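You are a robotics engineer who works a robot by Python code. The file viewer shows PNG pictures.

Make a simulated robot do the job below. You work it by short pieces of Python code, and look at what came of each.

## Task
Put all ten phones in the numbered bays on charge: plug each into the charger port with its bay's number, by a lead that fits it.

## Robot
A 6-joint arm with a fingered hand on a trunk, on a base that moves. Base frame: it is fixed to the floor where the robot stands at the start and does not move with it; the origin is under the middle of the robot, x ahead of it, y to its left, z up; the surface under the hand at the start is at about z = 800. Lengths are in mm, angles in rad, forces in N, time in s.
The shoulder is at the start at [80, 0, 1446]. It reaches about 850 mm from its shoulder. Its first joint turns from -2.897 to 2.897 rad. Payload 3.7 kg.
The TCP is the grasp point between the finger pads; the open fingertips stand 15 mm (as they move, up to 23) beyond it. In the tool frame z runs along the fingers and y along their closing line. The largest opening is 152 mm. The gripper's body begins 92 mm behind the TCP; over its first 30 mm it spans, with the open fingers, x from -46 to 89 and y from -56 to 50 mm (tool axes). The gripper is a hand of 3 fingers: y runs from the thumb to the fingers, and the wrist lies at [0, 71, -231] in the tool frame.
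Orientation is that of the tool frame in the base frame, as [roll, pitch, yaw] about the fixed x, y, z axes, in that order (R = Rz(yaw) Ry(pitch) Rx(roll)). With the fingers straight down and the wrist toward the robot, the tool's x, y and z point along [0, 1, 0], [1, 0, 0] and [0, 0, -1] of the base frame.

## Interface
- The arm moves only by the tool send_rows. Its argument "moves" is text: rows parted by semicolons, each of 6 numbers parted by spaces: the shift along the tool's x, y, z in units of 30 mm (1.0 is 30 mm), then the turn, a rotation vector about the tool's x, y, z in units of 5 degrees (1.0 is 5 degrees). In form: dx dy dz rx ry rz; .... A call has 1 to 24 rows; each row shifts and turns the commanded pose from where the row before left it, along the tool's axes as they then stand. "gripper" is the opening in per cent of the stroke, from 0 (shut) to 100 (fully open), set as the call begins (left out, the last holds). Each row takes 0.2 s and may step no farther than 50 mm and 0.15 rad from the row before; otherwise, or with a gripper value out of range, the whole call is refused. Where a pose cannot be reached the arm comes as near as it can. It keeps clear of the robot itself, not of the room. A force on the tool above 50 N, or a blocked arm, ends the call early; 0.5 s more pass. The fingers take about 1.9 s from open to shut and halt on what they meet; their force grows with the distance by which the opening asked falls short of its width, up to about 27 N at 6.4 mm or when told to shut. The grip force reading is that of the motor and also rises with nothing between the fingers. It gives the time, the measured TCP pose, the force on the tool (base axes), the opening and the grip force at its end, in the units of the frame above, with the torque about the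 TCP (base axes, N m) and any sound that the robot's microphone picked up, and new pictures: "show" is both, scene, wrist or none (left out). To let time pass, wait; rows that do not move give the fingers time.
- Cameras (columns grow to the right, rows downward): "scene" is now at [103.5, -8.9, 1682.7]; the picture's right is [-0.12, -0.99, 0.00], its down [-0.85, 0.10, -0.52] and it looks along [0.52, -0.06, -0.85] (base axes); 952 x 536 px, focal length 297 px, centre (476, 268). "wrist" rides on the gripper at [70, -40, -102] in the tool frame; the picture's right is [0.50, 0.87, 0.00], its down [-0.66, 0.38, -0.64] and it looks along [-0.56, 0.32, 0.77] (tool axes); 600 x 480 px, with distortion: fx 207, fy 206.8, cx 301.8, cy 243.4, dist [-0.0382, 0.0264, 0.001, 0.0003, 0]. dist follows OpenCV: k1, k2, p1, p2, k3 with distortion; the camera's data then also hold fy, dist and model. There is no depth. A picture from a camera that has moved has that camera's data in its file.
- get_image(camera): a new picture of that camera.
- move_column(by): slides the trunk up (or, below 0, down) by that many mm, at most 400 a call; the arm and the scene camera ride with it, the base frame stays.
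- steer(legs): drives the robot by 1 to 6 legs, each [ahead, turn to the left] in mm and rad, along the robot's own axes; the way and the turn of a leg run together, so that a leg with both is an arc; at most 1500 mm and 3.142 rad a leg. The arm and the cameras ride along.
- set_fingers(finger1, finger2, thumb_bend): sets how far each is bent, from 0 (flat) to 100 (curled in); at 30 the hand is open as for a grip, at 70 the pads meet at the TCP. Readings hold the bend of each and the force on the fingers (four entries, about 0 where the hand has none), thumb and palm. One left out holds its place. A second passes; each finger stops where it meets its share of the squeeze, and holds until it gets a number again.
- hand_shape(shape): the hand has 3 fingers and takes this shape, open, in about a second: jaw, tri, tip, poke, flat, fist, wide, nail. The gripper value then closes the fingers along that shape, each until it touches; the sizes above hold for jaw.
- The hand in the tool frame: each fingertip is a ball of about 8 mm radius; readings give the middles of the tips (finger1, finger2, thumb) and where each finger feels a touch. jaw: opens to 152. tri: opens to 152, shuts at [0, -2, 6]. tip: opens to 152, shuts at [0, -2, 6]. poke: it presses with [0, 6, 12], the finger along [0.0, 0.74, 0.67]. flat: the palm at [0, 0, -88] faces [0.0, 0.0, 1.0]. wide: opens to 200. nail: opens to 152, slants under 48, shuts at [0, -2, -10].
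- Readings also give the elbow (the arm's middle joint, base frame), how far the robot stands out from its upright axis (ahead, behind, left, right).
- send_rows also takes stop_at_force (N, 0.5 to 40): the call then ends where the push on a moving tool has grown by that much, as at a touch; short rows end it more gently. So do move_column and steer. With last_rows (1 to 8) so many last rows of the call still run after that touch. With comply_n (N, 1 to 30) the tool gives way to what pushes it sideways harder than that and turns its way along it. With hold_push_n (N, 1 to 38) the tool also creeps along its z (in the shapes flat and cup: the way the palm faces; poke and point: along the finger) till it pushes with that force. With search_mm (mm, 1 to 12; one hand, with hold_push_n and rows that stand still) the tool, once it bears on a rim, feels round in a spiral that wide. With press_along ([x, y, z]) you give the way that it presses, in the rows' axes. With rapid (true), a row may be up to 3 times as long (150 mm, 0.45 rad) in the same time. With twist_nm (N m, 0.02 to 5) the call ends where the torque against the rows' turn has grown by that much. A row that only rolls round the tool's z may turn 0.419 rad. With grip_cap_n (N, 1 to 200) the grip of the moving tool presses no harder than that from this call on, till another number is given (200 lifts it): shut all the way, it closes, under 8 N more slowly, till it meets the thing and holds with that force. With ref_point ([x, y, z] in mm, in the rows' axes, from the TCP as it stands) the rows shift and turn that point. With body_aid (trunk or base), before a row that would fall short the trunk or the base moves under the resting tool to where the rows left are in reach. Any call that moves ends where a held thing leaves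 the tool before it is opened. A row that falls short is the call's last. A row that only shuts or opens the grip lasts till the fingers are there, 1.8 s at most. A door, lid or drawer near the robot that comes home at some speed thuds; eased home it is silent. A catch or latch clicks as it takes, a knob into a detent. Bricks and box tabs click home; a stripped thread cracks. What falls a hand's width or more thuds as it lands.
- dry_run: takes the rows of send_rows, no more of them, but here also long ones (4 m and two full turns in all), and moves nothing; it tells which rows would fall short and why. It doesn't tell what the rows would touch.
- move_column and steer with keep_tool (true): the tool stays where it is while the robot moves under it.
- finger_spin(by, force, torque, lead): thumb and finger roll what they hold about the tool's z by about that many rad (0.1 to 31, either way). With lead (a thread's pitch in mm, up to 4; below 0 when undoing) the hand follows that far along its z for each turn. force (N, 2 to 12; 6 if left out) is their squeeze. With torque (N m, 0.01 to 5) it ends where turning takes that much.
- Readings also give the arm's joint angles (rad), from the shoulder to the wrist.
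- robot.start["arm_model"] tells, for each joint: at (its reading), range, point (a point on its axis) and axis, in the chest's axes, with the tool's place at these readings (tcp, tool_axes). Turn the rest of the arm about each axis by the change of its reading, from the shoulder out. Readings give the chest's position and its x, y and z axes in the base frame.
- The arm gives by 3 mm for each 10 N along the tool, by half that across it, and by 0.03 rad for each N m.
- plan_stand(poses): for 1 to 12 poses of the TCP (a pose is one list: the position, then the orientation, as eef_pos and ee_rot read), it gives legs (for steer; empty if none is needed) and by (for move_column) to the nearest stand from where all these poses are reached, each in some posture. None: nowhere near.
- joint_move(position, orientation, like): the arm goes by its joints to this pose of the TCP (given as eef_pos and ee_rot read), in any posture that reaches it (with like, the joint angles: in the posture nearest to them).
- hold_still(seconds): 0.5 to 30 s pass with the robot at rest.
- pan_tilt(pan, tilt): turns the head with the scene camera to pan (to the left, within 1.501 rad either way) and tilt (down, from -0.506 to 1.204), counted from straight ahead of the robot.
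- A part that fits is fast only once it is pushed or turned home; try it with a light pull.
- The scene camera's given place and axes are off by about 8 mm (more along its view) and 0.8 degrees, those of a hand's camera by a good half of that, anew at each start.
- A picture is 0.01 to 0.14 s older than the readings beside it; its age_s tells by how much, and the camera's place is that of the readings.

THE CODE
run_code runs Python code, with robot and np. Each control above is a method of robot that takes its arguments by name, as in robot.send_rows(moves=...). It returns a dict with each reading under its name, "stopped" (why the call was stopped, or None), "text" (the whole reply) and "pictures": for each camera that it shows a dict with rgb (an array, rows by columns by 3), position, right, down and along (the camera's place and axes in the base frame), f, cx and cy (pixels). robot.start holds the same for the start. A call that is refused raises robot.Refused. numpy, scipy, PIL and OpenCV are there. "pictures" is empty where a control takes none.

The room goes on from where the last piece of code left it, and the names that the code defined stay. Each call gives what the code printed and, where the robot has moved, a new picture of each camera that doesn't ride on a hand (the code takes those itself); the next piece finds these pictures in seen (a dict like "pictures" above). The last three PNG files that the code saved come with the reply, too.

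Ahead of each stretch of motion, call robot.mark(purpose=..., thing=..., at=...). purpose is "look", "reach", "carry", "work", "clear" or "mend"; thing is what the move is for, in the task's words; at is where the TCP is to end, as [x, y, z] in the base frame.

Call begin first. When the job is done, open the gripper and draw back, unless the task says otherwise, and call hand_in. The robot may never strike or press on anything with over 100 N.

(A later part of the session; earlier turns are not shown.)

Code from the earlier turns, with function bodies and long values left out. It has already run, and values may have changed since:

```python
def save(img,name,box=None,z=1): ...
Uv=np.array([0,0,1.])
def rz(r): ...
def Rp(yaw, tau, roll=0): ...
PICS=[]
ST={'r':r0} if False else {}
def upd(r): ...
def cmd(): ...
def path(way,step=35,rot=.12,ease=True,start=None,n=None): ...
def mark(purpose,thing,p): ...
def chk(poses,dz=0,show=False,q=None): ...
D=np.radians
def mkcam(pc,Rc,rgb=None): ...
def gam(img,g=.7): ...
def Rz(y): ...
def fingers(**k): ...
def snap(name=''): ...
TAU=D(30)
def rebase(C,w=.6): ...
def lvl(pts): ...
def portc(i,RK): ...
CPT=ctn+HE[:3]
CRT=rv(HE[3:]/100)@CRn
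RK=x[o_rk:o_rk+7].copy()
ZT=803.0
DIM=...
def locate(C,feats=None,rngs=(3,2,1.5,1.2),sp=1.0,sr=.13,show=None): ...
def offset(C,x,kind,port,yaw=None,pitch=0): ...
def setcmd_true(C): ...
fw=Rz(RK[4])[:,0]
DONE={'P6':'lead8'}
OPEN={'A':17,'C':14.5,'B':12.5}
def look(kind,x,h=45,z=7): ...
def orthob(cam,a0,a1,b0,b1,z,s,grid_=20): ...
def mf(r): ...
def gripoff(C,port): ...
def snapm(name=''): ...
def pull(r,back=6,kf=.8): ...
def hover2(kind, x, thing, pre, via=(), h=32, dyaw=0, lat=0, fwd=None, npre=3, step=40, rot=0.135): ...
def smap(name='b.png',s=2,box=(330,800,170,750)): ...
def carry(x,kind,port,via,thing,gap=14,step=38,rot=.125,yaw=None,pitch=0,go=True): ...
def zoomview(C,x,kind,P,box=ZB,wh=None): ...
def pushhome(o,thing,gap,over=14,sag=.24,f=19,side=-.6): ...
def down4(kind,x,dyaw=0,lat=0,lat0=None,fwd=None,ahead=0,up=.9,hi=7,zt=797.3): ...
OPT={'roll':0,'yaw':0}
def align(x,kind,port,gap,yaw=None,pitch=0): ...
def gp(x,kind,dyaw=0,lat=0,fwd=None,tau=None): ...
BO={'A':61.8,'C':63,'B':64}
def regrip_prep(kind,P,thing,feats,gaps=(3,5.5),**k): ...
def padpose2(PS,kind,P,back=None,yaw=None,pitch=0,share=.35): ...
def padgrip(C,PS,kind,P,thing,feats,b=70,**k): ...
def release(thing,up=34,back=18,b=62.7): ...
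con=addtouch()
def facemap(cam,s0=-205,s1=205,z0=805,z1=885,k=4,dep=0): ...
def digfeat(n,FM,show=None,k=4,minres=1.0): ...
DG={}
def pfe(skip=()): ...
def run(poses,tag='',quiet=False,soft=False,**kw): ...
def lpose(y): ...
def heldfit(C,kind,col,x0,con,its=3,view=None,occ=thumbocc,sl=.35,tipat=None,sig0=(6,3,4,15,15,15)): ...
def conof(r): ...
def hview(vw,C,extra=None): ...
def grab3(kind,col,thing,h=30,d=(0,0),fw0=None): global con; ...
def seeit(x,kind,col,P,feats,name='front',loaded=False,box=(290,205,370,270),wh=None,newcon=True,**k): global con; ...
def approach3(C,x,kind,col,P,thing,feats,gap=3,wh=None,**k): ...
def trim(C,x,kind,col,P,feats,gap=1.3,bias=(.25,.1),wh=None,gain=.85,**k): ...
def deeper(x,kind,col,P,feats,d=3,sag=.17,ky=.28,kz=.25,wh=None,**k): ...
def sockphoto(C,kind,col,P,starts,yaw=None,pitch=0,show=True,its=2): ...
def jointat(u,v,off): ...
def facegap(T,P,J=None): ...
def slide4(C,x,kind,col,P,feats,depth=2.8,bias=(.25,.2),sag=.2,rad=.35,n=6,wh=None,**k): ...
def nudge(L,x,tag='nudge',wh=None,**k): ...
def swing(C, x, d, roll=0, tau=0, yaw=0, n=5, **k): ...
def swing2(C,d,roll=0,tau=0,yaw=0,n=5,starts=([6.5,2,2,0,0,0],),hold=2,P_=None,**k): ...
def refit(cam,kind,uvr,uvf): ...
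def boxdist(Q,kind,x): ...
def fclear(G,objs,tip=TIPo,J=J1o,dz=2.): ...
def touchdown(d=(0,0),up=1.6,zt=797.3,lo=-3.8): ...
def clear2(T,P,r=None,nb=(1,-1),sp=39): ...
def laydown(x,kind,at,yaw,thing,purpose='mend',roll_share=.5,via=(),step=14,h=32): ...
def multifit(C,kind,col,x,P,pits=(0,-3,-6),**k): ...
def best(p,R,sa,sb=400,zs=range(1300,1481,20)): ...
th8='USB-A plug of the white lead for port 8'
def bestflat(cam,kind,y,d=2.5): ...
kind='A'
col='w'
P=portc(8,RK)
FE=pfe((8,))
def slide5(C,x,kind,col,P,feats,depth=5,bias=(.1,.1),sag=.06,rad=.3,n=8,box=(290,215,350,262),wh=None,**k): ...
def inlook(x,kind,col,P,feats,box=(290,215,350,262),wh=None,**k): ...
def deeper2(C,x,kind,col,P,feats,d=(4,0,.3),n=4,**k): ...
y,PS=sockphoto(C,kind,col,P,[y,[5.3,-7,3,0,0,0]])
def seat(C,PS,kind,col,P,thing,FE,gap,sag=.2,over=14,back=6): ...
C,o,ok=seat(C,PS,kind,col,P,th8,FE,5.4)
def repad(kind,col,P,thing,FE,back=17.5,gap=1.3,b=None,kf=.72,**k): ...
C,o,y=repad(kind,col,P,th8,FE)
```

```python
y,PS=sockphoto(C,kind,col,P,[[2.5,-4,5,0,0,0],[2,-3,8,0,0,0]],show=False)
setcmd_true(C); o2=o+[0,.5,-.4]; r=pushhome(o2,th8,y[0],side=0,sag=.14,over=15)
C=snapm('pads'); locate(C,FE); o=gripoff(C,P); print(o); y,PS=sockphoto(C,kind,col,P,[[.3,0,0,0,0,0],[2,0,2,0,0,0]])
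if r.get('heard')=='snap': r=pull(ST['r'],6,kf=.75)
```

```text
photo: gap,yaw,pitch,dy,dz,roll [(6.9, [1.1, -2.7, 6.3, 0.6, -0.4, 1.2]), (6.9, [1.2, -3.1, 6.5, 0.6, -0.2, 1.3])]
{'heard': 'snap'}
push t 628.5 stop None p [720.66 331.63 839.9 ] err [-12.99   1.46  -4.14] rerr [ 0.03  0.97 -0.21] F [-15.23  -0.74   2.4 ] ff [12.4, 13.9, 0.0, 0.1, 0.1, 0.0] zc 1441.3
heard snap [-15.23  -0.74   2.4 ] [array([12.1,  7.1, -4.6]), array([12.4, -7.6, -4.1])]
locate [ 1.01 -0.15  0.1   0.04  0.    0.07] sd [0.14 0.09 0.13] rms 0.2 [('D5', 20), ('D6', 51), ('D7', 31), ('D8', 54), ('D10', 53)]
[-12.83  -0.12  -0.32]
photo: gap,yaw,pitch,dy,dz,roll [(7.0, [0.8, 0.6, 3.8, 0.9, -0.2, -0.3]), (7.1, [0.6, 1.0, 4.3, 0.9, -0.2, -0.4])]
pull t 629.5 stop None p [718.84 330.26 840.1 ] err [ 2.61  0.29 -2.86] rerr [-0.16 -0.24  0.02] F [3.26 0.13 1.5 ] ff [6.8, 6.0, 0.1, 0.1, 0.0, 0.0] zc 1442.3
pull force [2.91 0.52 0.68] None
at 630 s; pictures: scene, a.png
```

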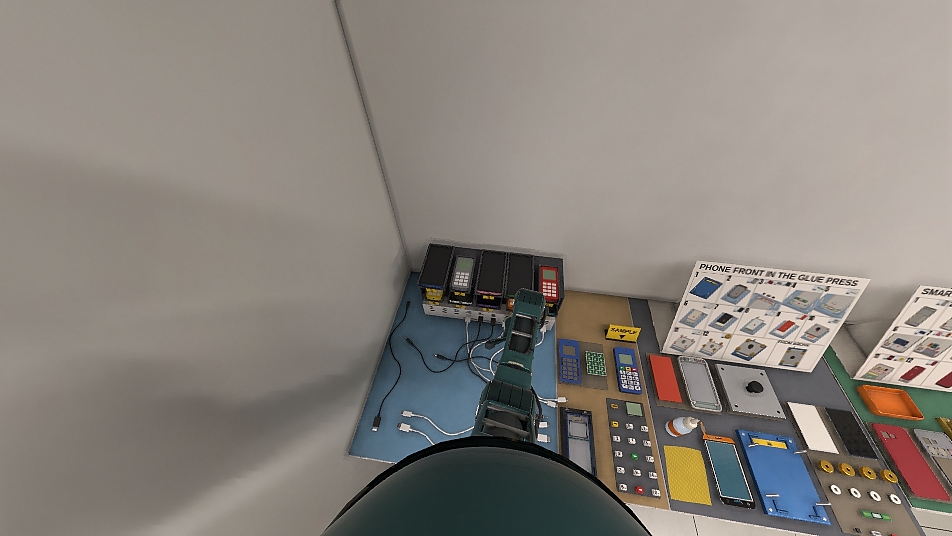

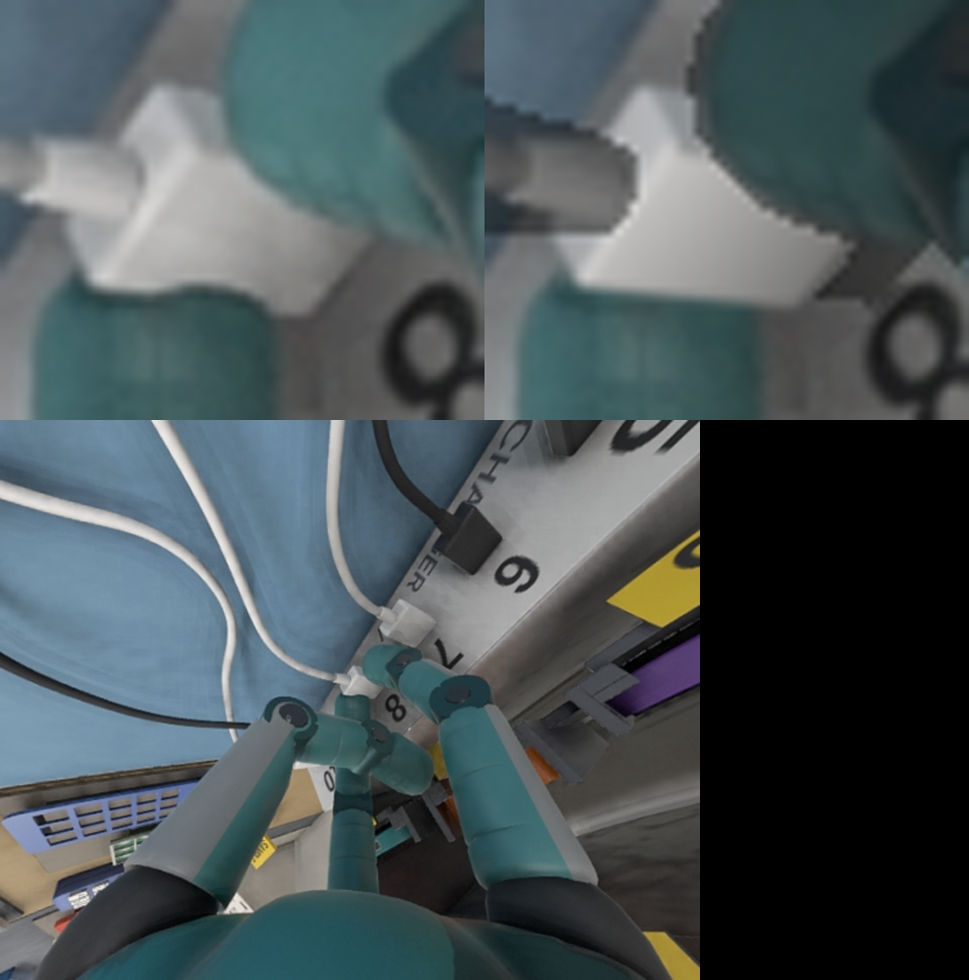

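```python
pre=release(th8); DONE['P8']='lead3'
C=snapm('rel'); locate(C,FE); setcmd_true(C); p,R=cmd(); pre=[(p-fw*3+Uv*12,R),(p-fw*18+Uv*34,R)]
th3='USB-A plug of the white lead for port 3'
x2_=np.array([437,241,D(-90)]); G=gp(x2_,'A',0,0,18)
ps=path(pre+[(np.array([640,290,890.]),Rp(D(-15),TAU))],step=35,rot=.12); print(len(ps),chk(ps)[:2])
run(ps,'clear')
C=snap('pass'); locate(C,pfe()); save(gam(C['rgb'],.75),'a.png',z=2); S=smap()
```

```text
fingers None [62.0, 62.0, 100.0] [(22.3, 7.3), (21.4, 5.8), (-29.1, -40.3)] [0.0, 0.0, 0.1, 0.0, 0.1, 0.1]
locate [ 0.38  0.02 -0.45  0.09  0.    0.04] sd [0.17 0.09 0.15] rms 0.28 [('D5', 31), ('D6', 51), ('D7', 12), ('D8', 54), ('D10', 26)]
5 (np.float64(0.077), np.float64(0.0))
clear t 632.2 stop None p [639.73 290.04 891.5 ] err [-0.27  0.04  1.5 ] rerr [ 0.23 -0.24  0.16] F [ 0.52 -0.15  0.3 ] ff [0.0, 0.1, 0.0, 0.0, 0.0, 0.0] zc 1443.2
locate [-0.42  0.84  0.68  0.02 -0.    0.02] sd [0.38 0.18 0.29] rms 0.28 [('D6', 19), ('D7', 33), ('D8', 54), ('D9', 43)]
at 632 s; pictures: scene, a.png, b.png
```

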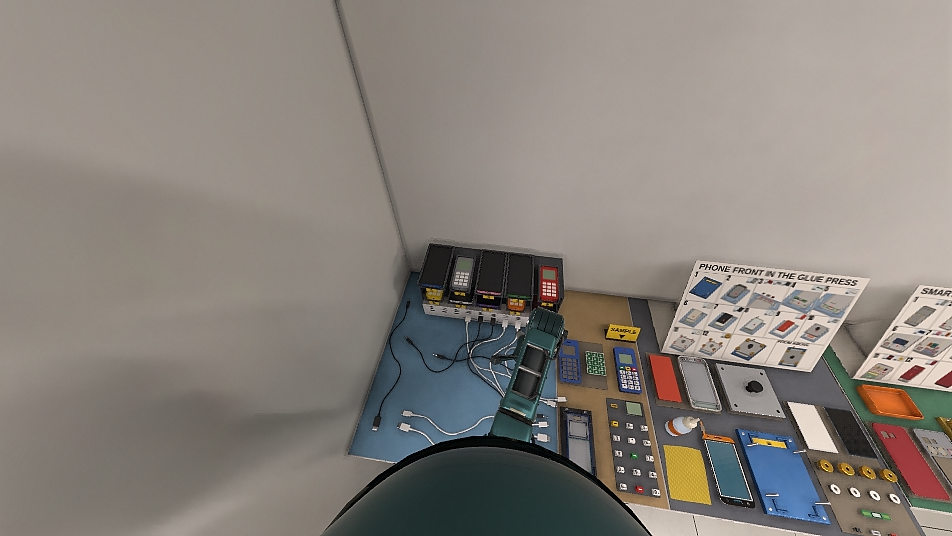

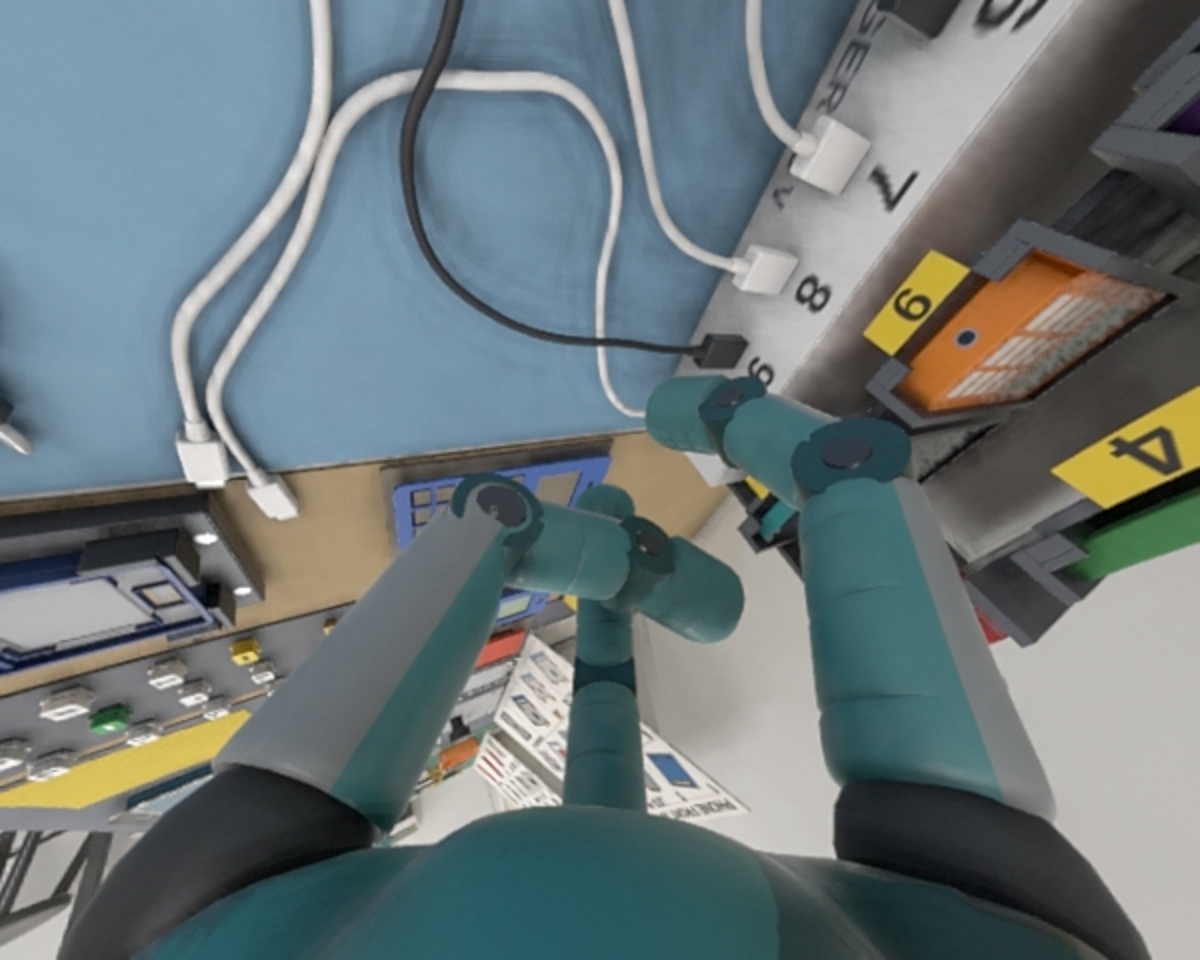

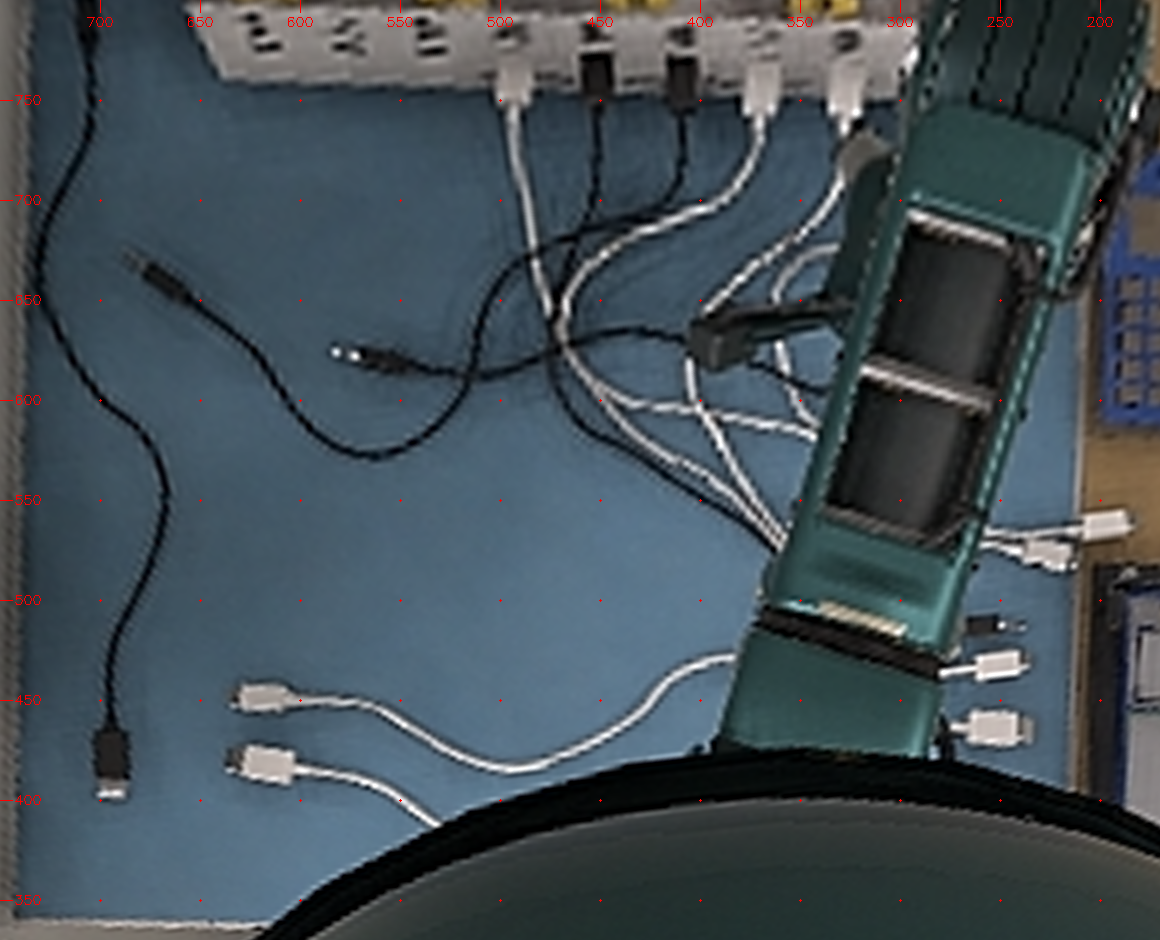

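```python
Rk=Rp(D(-82),D(36)); o=Rk@np.array(ST['r']['fingertips'][0]); W=np.array([453,248,812.6])
ps=path([(W-o+[25,6,45],Rp(D(-72),D(35))),(W-o+[0,0,22],Rk)],step=42,rot=.135); print(len(ps),chk(ps+[(W-o,Rk)])[:2])
mark('reach',th3,W-o); run(ps,'over')
C=snap('hover'); rebase(C,1); cam=mkcam(cmd()[0]+cmd()[1]@CPT,cmd()[1]@CRT,C['rgb']); C['cam']=cam
save(orthob(cam,380,560,190,330,ZT+7,6),'b.png'); save(gam(C['rgb'],.75),'a.png',z=2)
```

```text
11 (np.float64(0.08), np.float64(0.0))
over t 634.9 stop None p [430.67 258.63 835.3 ] err [-0.86  0.17  2.24] rerr [-0.28 -0.15 -0.22] F [-0.48 -0.13  1.  ] ff [0.0, 0.0, 0.0, 0.0, 0.1, 0.0] zc 1443.2
at 635 s; pictures: scene, b.png, a.png
```

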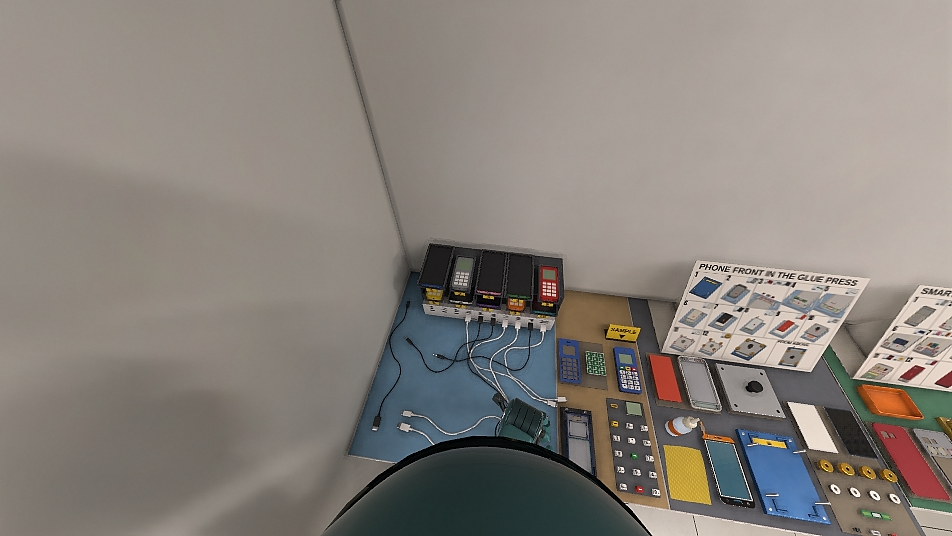

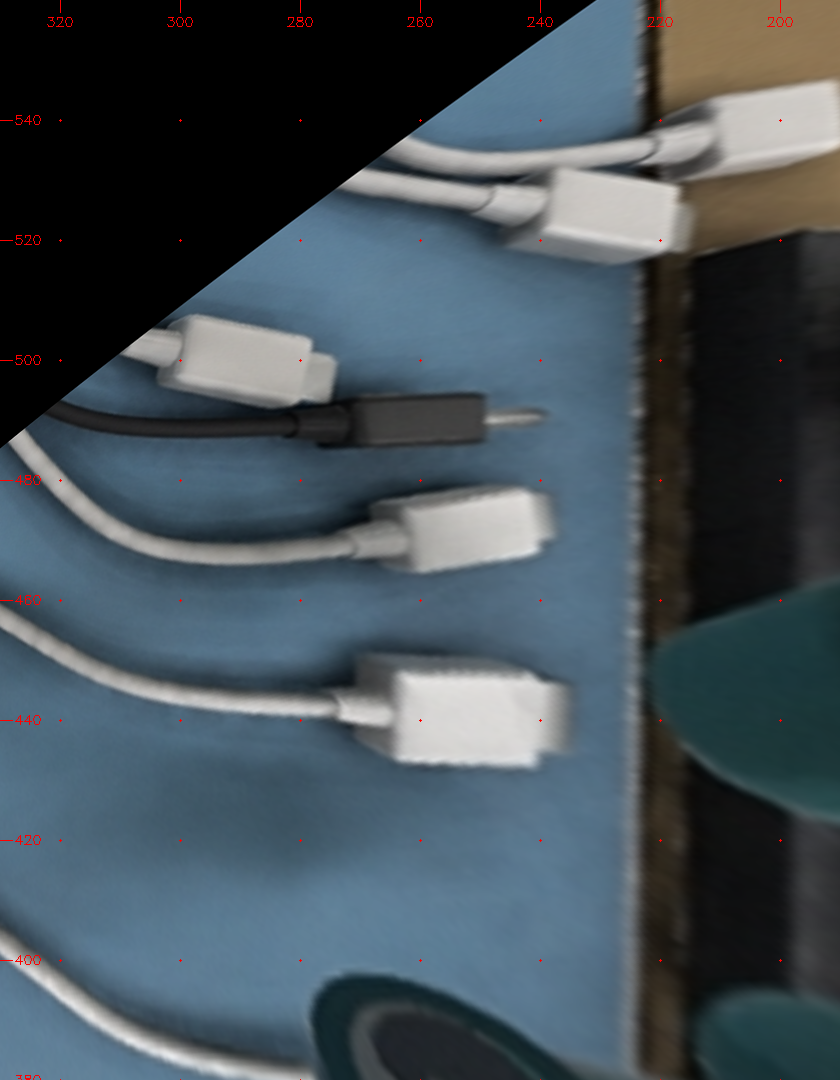

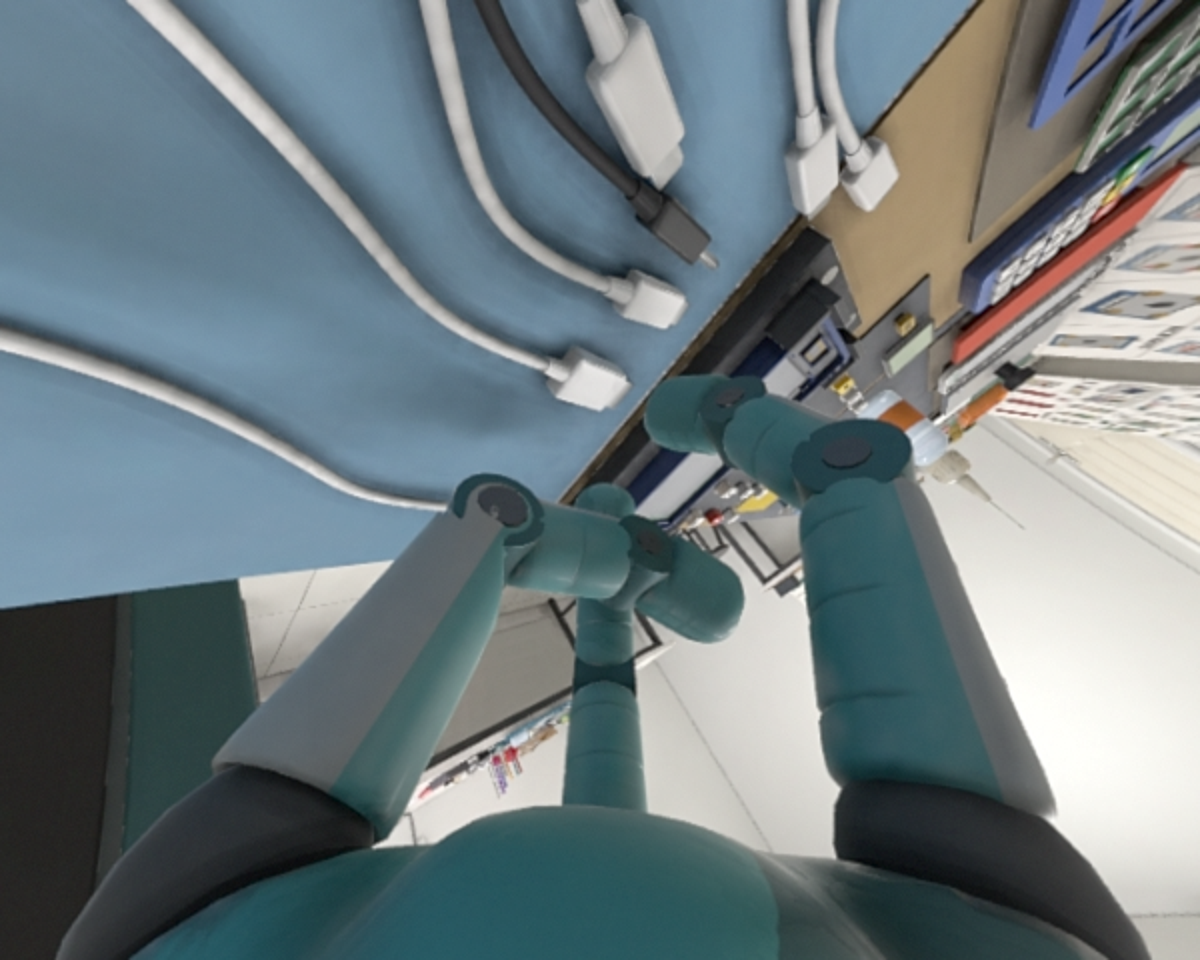

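```python
o=Rk@np.array(ST['r']['fingertips'][0])
run(path([(np.array(w)-o,Rk) for w in [(456.3,255,819),(456.3,255,812.6)]],step=10),'down',quiet=True)
mark('work',th3,np.array([441,256,812.6])-o); run(path([(np.array([441,256,812.6])-o,Rk)],step=7),'slide')
p,R=cmd(); x2_=hover2('A',np.array([423,241,D(-95)]),th3,[(p+[2,0,4],R),(p+[0,2,18],R)],fwd=18,step=14)
```

```text
slide t 637.4 stop None p [421.72 266.18 809.5 ] err [ 2.19 -0.28 -1.56] rerr [ 0.29 -0.13  0.35] F [-0.41  0.45  0.4 ] ff [0.1, 0.0, 0.1, 0.0, 0.0, 0.0] zc 1443.2
hover rows 6 (np.float64(0.406), np.float64(0.0))
hover t 639.4 stop None p [425.73 259.92 825.7 ] err [ 1.16  0.99 -1.9 ] rerr [0.22 0.04 0.29] F [-0.32  0.24  0.2 ] ff [0.0, 0.1, 0.0, 0.0, 0.1, 0.0] zc 1443.2
fingers None [74.0, 74.0, 100.0] [(13.4, -14.5), (13.9, -14.6), (-28.0, -37.7)] [0.1, 0.0, 0.1, 0.0, 0.0, 0.0]
plug [425.33 240.94] -96.9 shift [ 2.33 -0.06] 0.75 159 164
at 641 s; pictures: scene, a.png
```

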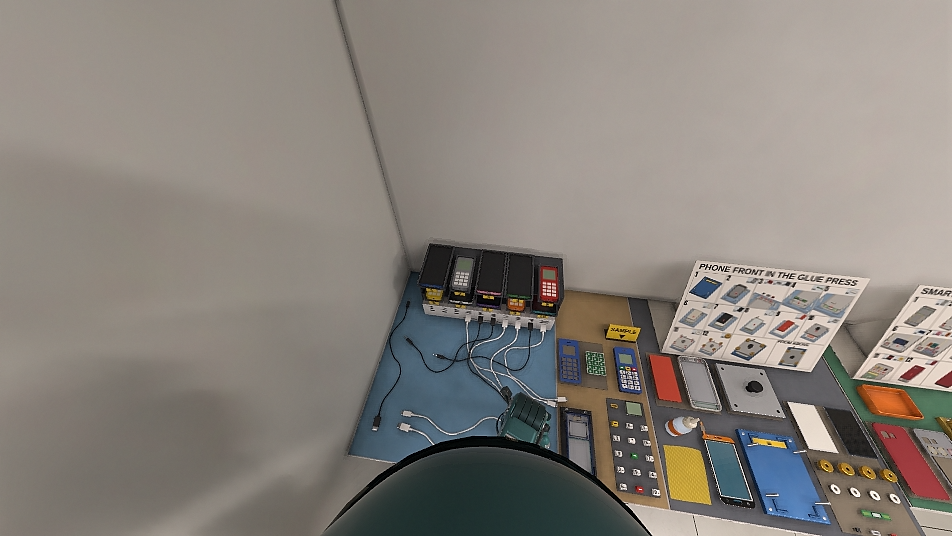

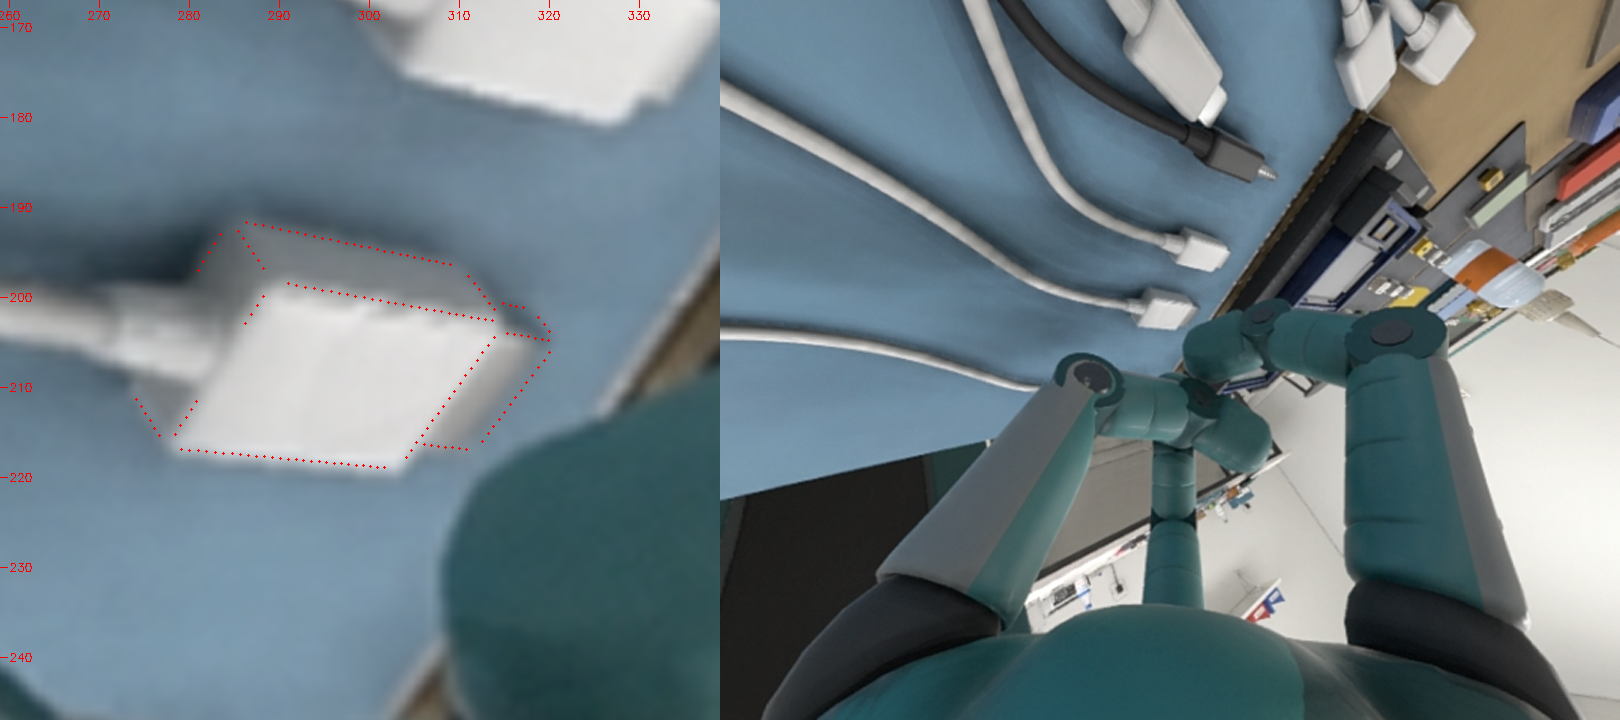

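```python
def shapeok(kind,r=None):
    z=rz(r or ST['r']); want={'A':21.5}.get(kind,21.5-(17-OPEN[kind])*.76); return all(abs(a-want)<1.6 and abs(b+10.2)<1.2 for a,b in z[:2])
def waitshape(kind):
    for i in range(4):
        if shapeok(kind): return
        upd(robot.send_rows(moves='0 0 0 0 0 0;0 0 0 0 0 0')); print('wait',rz(ST['r']))
def hover2(kind,x,thing,pre,via=(),h=32,dyaw=0,lat=0,fwd=None,npre=3,step=40,rot=.135):
    G=gp(x,kind,dyaw,lat,fwd); ps=path(list(pre)+[(np.array(v[0],float),Rp(D(v[1]),D(v[2]) if len(v)>2 else TAU)) for v in via]+[(G[0]+[0,0,h+14],G[1]),(G[0]+[0,0,h],G[1])],step=step,rot=rot); c=chk(ps+[G]); print('hover rows',len(ps),c[:2])
    assert c[1]<2e-3 and c[0]>.02
    if pre:
        k=next(i for i,(p,R) in enumerate(ps) if p[2]>=pre[-1][0][2]-2)+1; run(ps[:k],'clear',quiet=True); ps=ps[k:] or ps[-1:]
    mark('reach',thing,G[0]); r=run(ps,'hover',gripper=OPEN[kind]); waitshape(kind); fingers(thumb_bend=100)
    C=snap('hover'); rebase(C,.8); return look(kind,x)
mark('mend',th3,cmd()[0]); r=upd(robot.send_rows(moves='0 0 0 0 0 0',gripper=17)); print(r['t'],rz(r)); waitshape('A'); fingers(thumb_bend=100)
```

```text
641.4 [(20.9, -10.0), (20.3, -10.3), (19.6, -10.2)]
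fingers None [69.0, 69.0, 95.0] [(22.8, -9.7), (21.7, -10.2), (-24.8, -34.3)] [0.1, 0.0, 0.0, 0.0, 0.1, 0.0]
at 643 s; pictures: scene
```

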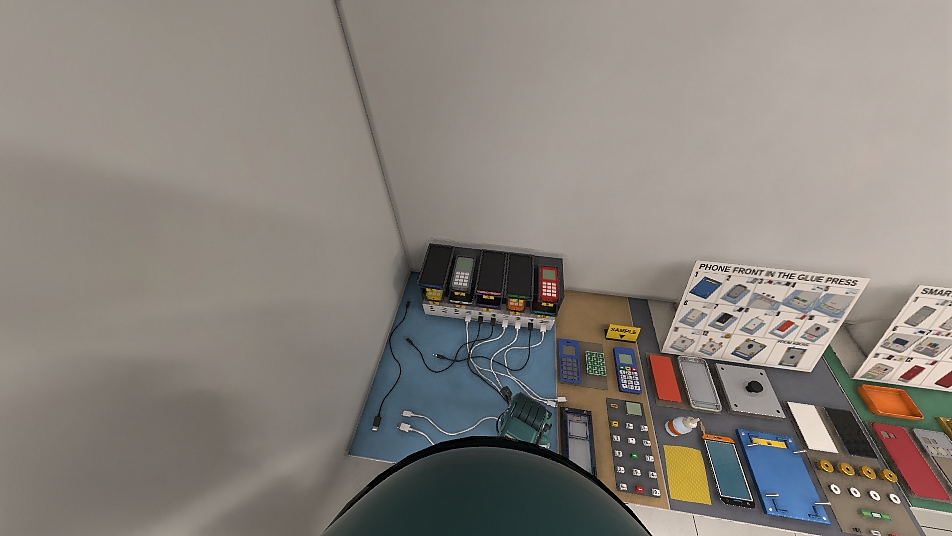

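```python
x2_=look('A',x2_); kind='A'; col='w'
ok=down4('A',x2_,0,0,None,18.8,up=1.6)
if ok: x=grab3('A','w',th3,h=38,fw0=17.5)
P=portc(3,RK); OPT.update(roll=0,yaw=0,pitch=-.5); T=align(x,kind,P,-4.5); print(clear2(T,P),facegap(T,P))
```

```text
plug [426.16 241.9 ] -96.8 shift [0.83 0.96] 0.65 163 164
{'a touch in row 3; it went on from row 7': ''}
touch t 645.3 stop None p [428.73 261.02 799.8 ] err [0.34 0.45 4.7 ] rerr [0.12 0.1  0.15] F [ 0.85 -0.53  0.9 ] ff [0.0, 0.1, 0.0, 0.0, 0.0, 0.1] zc 1443.2
z 799.3 ok True []
fingers None [71.0, 71.0, 100.0] [(17.2, -10.3), (17.4, -9.0), (-28.6, -41.9)] [13.1, 13.0, 0.1, 0.0, 0.0, 0.0]
closed [array([ 2.7, 14.6, 13.5]), array([  2.8, -15.2,  12. ])] [ 0.03 -0.09  0.26]
lift t 647.9 stop None p [428.13 259.58 836.9 ] err [-0.26 -0.98  3.8 ] rerr [0.11 0.04 0.21] F [-0.66  0.13  0.  ] ff [12.9, 13.0, 0.0, 0.0, 0.0, 0.0] zc 1443.2
[array([ 2.7, 14.6, 13.5]), array([  2.8, -15.2,  12. ])] [array([7.9, 8. , 7. ]), array([ 7.6, -7.7,  7. ])]
con [ 7.76 -0.07  6.96]
edge [17.3 -0.   7.2 -0.7 -3.6  3.6]
photo [16.75 -0.02  7.   -0.62 -3.49 -1.09] rms 6.4 contact [-9.  -0.1 -0.6]
[3.9, 1.5] [[np.float64(4.8), np.float64(10.6)], [np.float64(4.0), np.float64(9.5)]]
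at 648 s; pictures: scene, b.png, a.png
```

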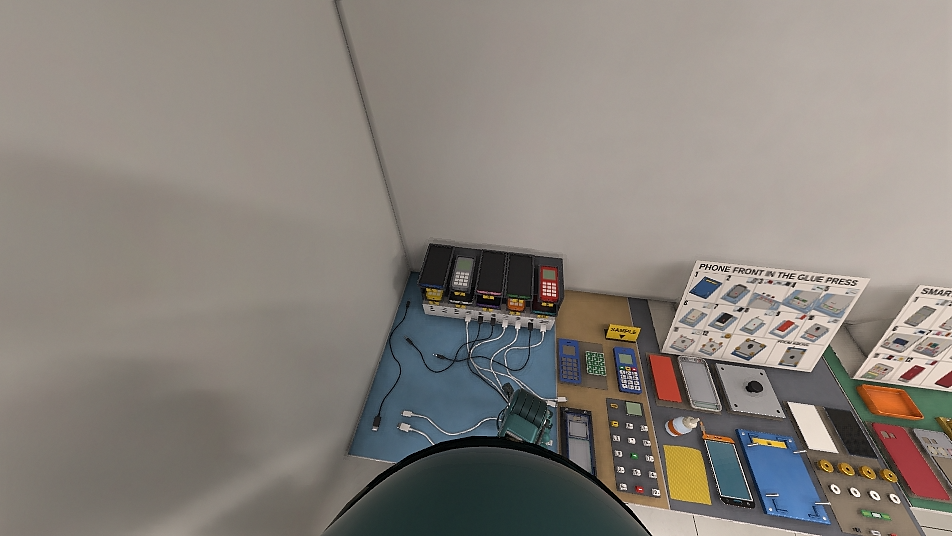

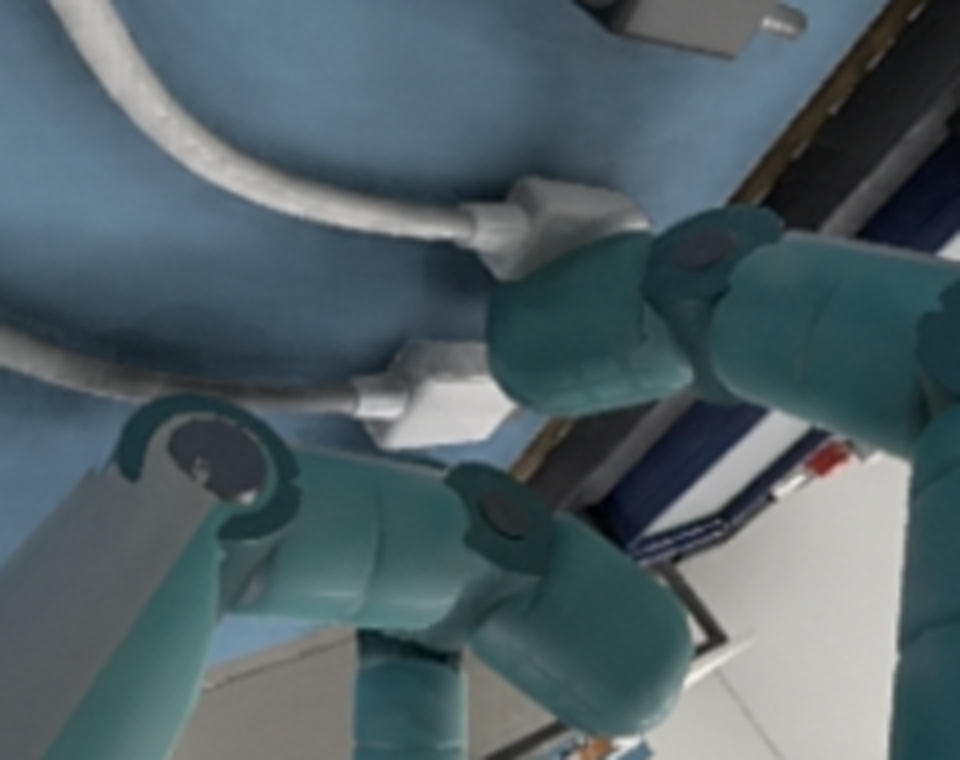

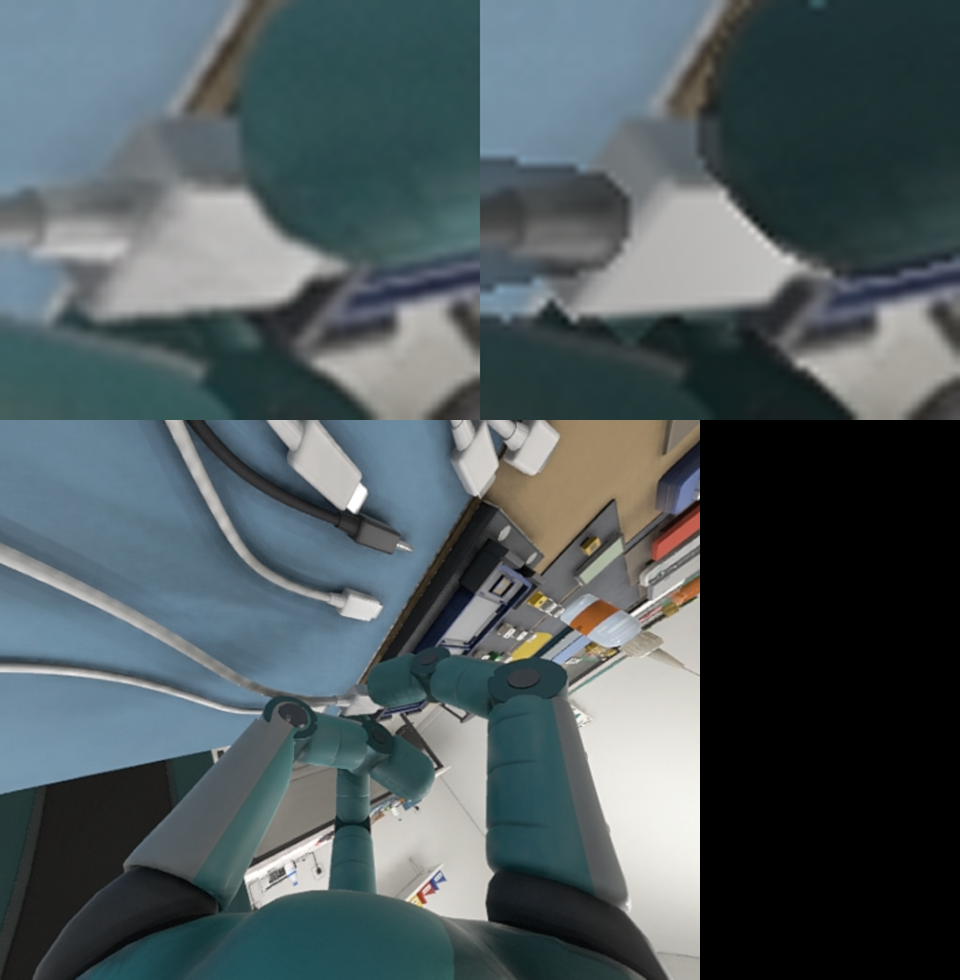

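```python
FM={i:facemap(c['cam']) for i,c in enumerate(PICS) if 'T' in c and 'cam' in c and c['r']['t']>505 and c['r']['t']<590 and c['name'] in('front','near','trim','in','pads','hang')}
sh=[]
for n in (1,2):
    f=digfeat(n,FM,show=sh)
    if f is not None: DG[n]=f
save(np.hstack(sh),'b.png')
FE=pfe((3,))
r=carry(x,kind,P,[((490,300,852),-58,34),((580,410,860),-15,34),((665,505,858),4,34),((700,524,846),0,34)],th3)
x,C=seeit(x,kind,col,P,FE); T=align(x,kind,P,-4.5); print(clear2(T,P),facegap(T,P))
```

```text
digit 1 imgs 2 pts 34 centre -5.5 4.0 845.5 861.4
digit 2 imgs 28 pts 44 centre -5.2 5.7 845.5 861.3
rows 19 (np.float64(0.242), np.float64(0.0)) [709.93 525.54 828.27]
carry t 652.2 stop None p [708.39 525.39 832.2 ] err [-1.54 -0.14  3.93] rerr [0.44 0.02 0.12] F [-0.45 -0.41 -0.9 ] ff [12.9, 12.8, 0.1, 0.0, 0.0, 0.0] zc 1443.2
locate [-0.58 -0.24  1.85  0.38 -0.01  0.01] sd [0.18 0.1  0.12] rms 0.36 [('P1', 24), ('P2', 17), ('D3', 33), ('D6', 46), ('D7', 33), ('D8', 54), ('D9', 49), ('D10', 69), ('D1', 34), ('D2', 7)]
photo [16.25  0.29  7.3  -0.15 -1.22 -1.72] rms 6.7 contact [-8.6 -0.4 -0.6]
tip-port (fwd,left,up) [-15.94   0.18   5.19] angle (roll,-pitch,yaw) [-0.14 -1.74  0.49]
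[4.4, 1.2] [[np.float64(3.2), np.float64(7.7)], [np.float64(3.0), np.float64(7.5)]]
at 652 s; pictures: scene, b.png, a.png
```

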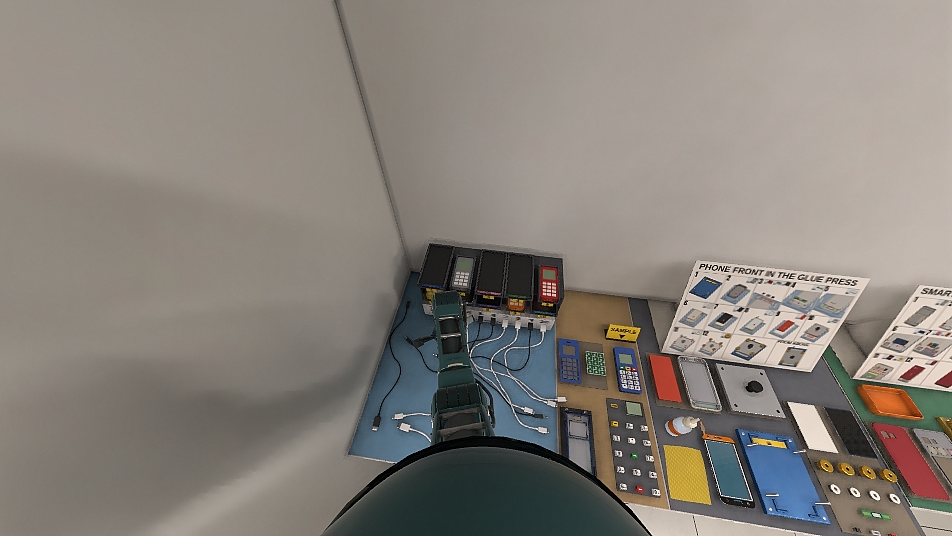

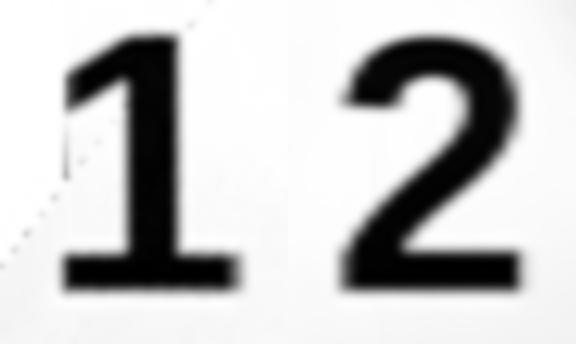

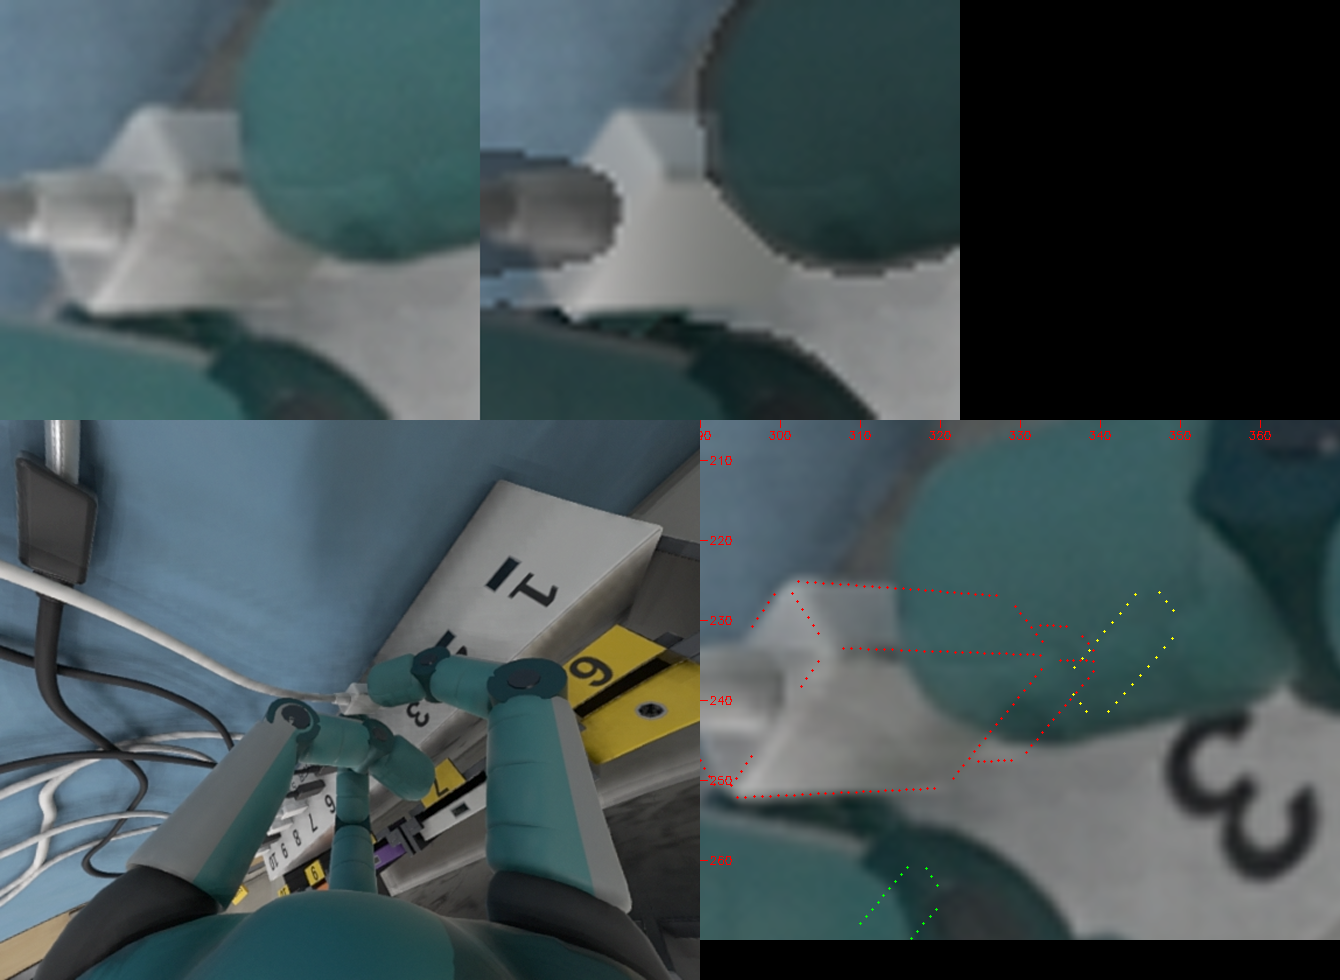

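```python
FE=[f for f in pfe((3,)) if f[0] not in('D8','D9','D10')]
locate(C,FE); offset(C,x,kind,P); OPT.update(pitch=0)
x,C=approach3(C,x,kind,col,P,th3,FE,gap=3.5); print(mf(ST['r']))
C=trim(C,x,kind,col,P,FE,bias=(.1,.1),gap=1.6,gain=.8); x2=heldfit(C,kind,col,x,con); offset(C,x2,kind,P); x=(x+x2)/2; zoomview(C,x,kind,P)
```

```text
locate [-0.59 -0.21  1.86  0.31 -0.01 -0.05] sd [0.19 0.11 0.12] rms 0.31 [('P1', 24), ('P2', 17), ('D3', 33), ('D6', 46), ('D7', 33), ('D1', 34), ('D2', 7)]
tip-port (fwd,left,up) [-15.94   0.2    5.2 ] angle (roll,-pitch,yaw) [-0.18 -1.74  0.45]
locate [-0.15  0.05  0.14 -0.09  0.    0.08] sd [0.18 0.1  0.12] rms 0.2 [('P1', 24), ('P2', 16), ('D3', 37), ('D6', 51), ('D7', 33), ('D1', 34)]
photo [16.37  0.26  7.22 -0.45 -1.43 -3.02] rms 6.4 contact [-8.7 -0.4 -0.6]
tip-port (fwd,left,up) [-2.79 -0.14  1.33] angle (roll,-pitch,yaw) [-1.61 -0.05 -0.32]
tip-port (fwd,left,up) [-2.85 -0.1   1.39] angle (roll,-pitch,yaw) [-0.96 -0.16 -0.17]
[ 0.98  0.13 -0.8 ]
locate [-0.24 -0.34 -0.01  0.01 -0.    0.03] sd [0.17 0.09 0.11] rms 0.21 [('P1', 24), ('P2', 16), ('D3', 37), ('D6', 51), ('D7', 33), ('D1', 34)]
tip-port (fwd,left,up) [-1.52 -0.77 -0.02] angle (roll,-pitch,yaw) [-1.   -0.15 -0.16]
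photo [15.96  0.35  7.54 -0.78 -1.08 -1.77] rms 7.3 contact [-8.3 -0.5 -0.9]
tip-port (fwd,left,up) [-1.88 -0.78  0.29] angle (roll,-pitch,yaw) [-0.39 -0.39 -0.64]
at 654 s; pictures: scene, a.png
```

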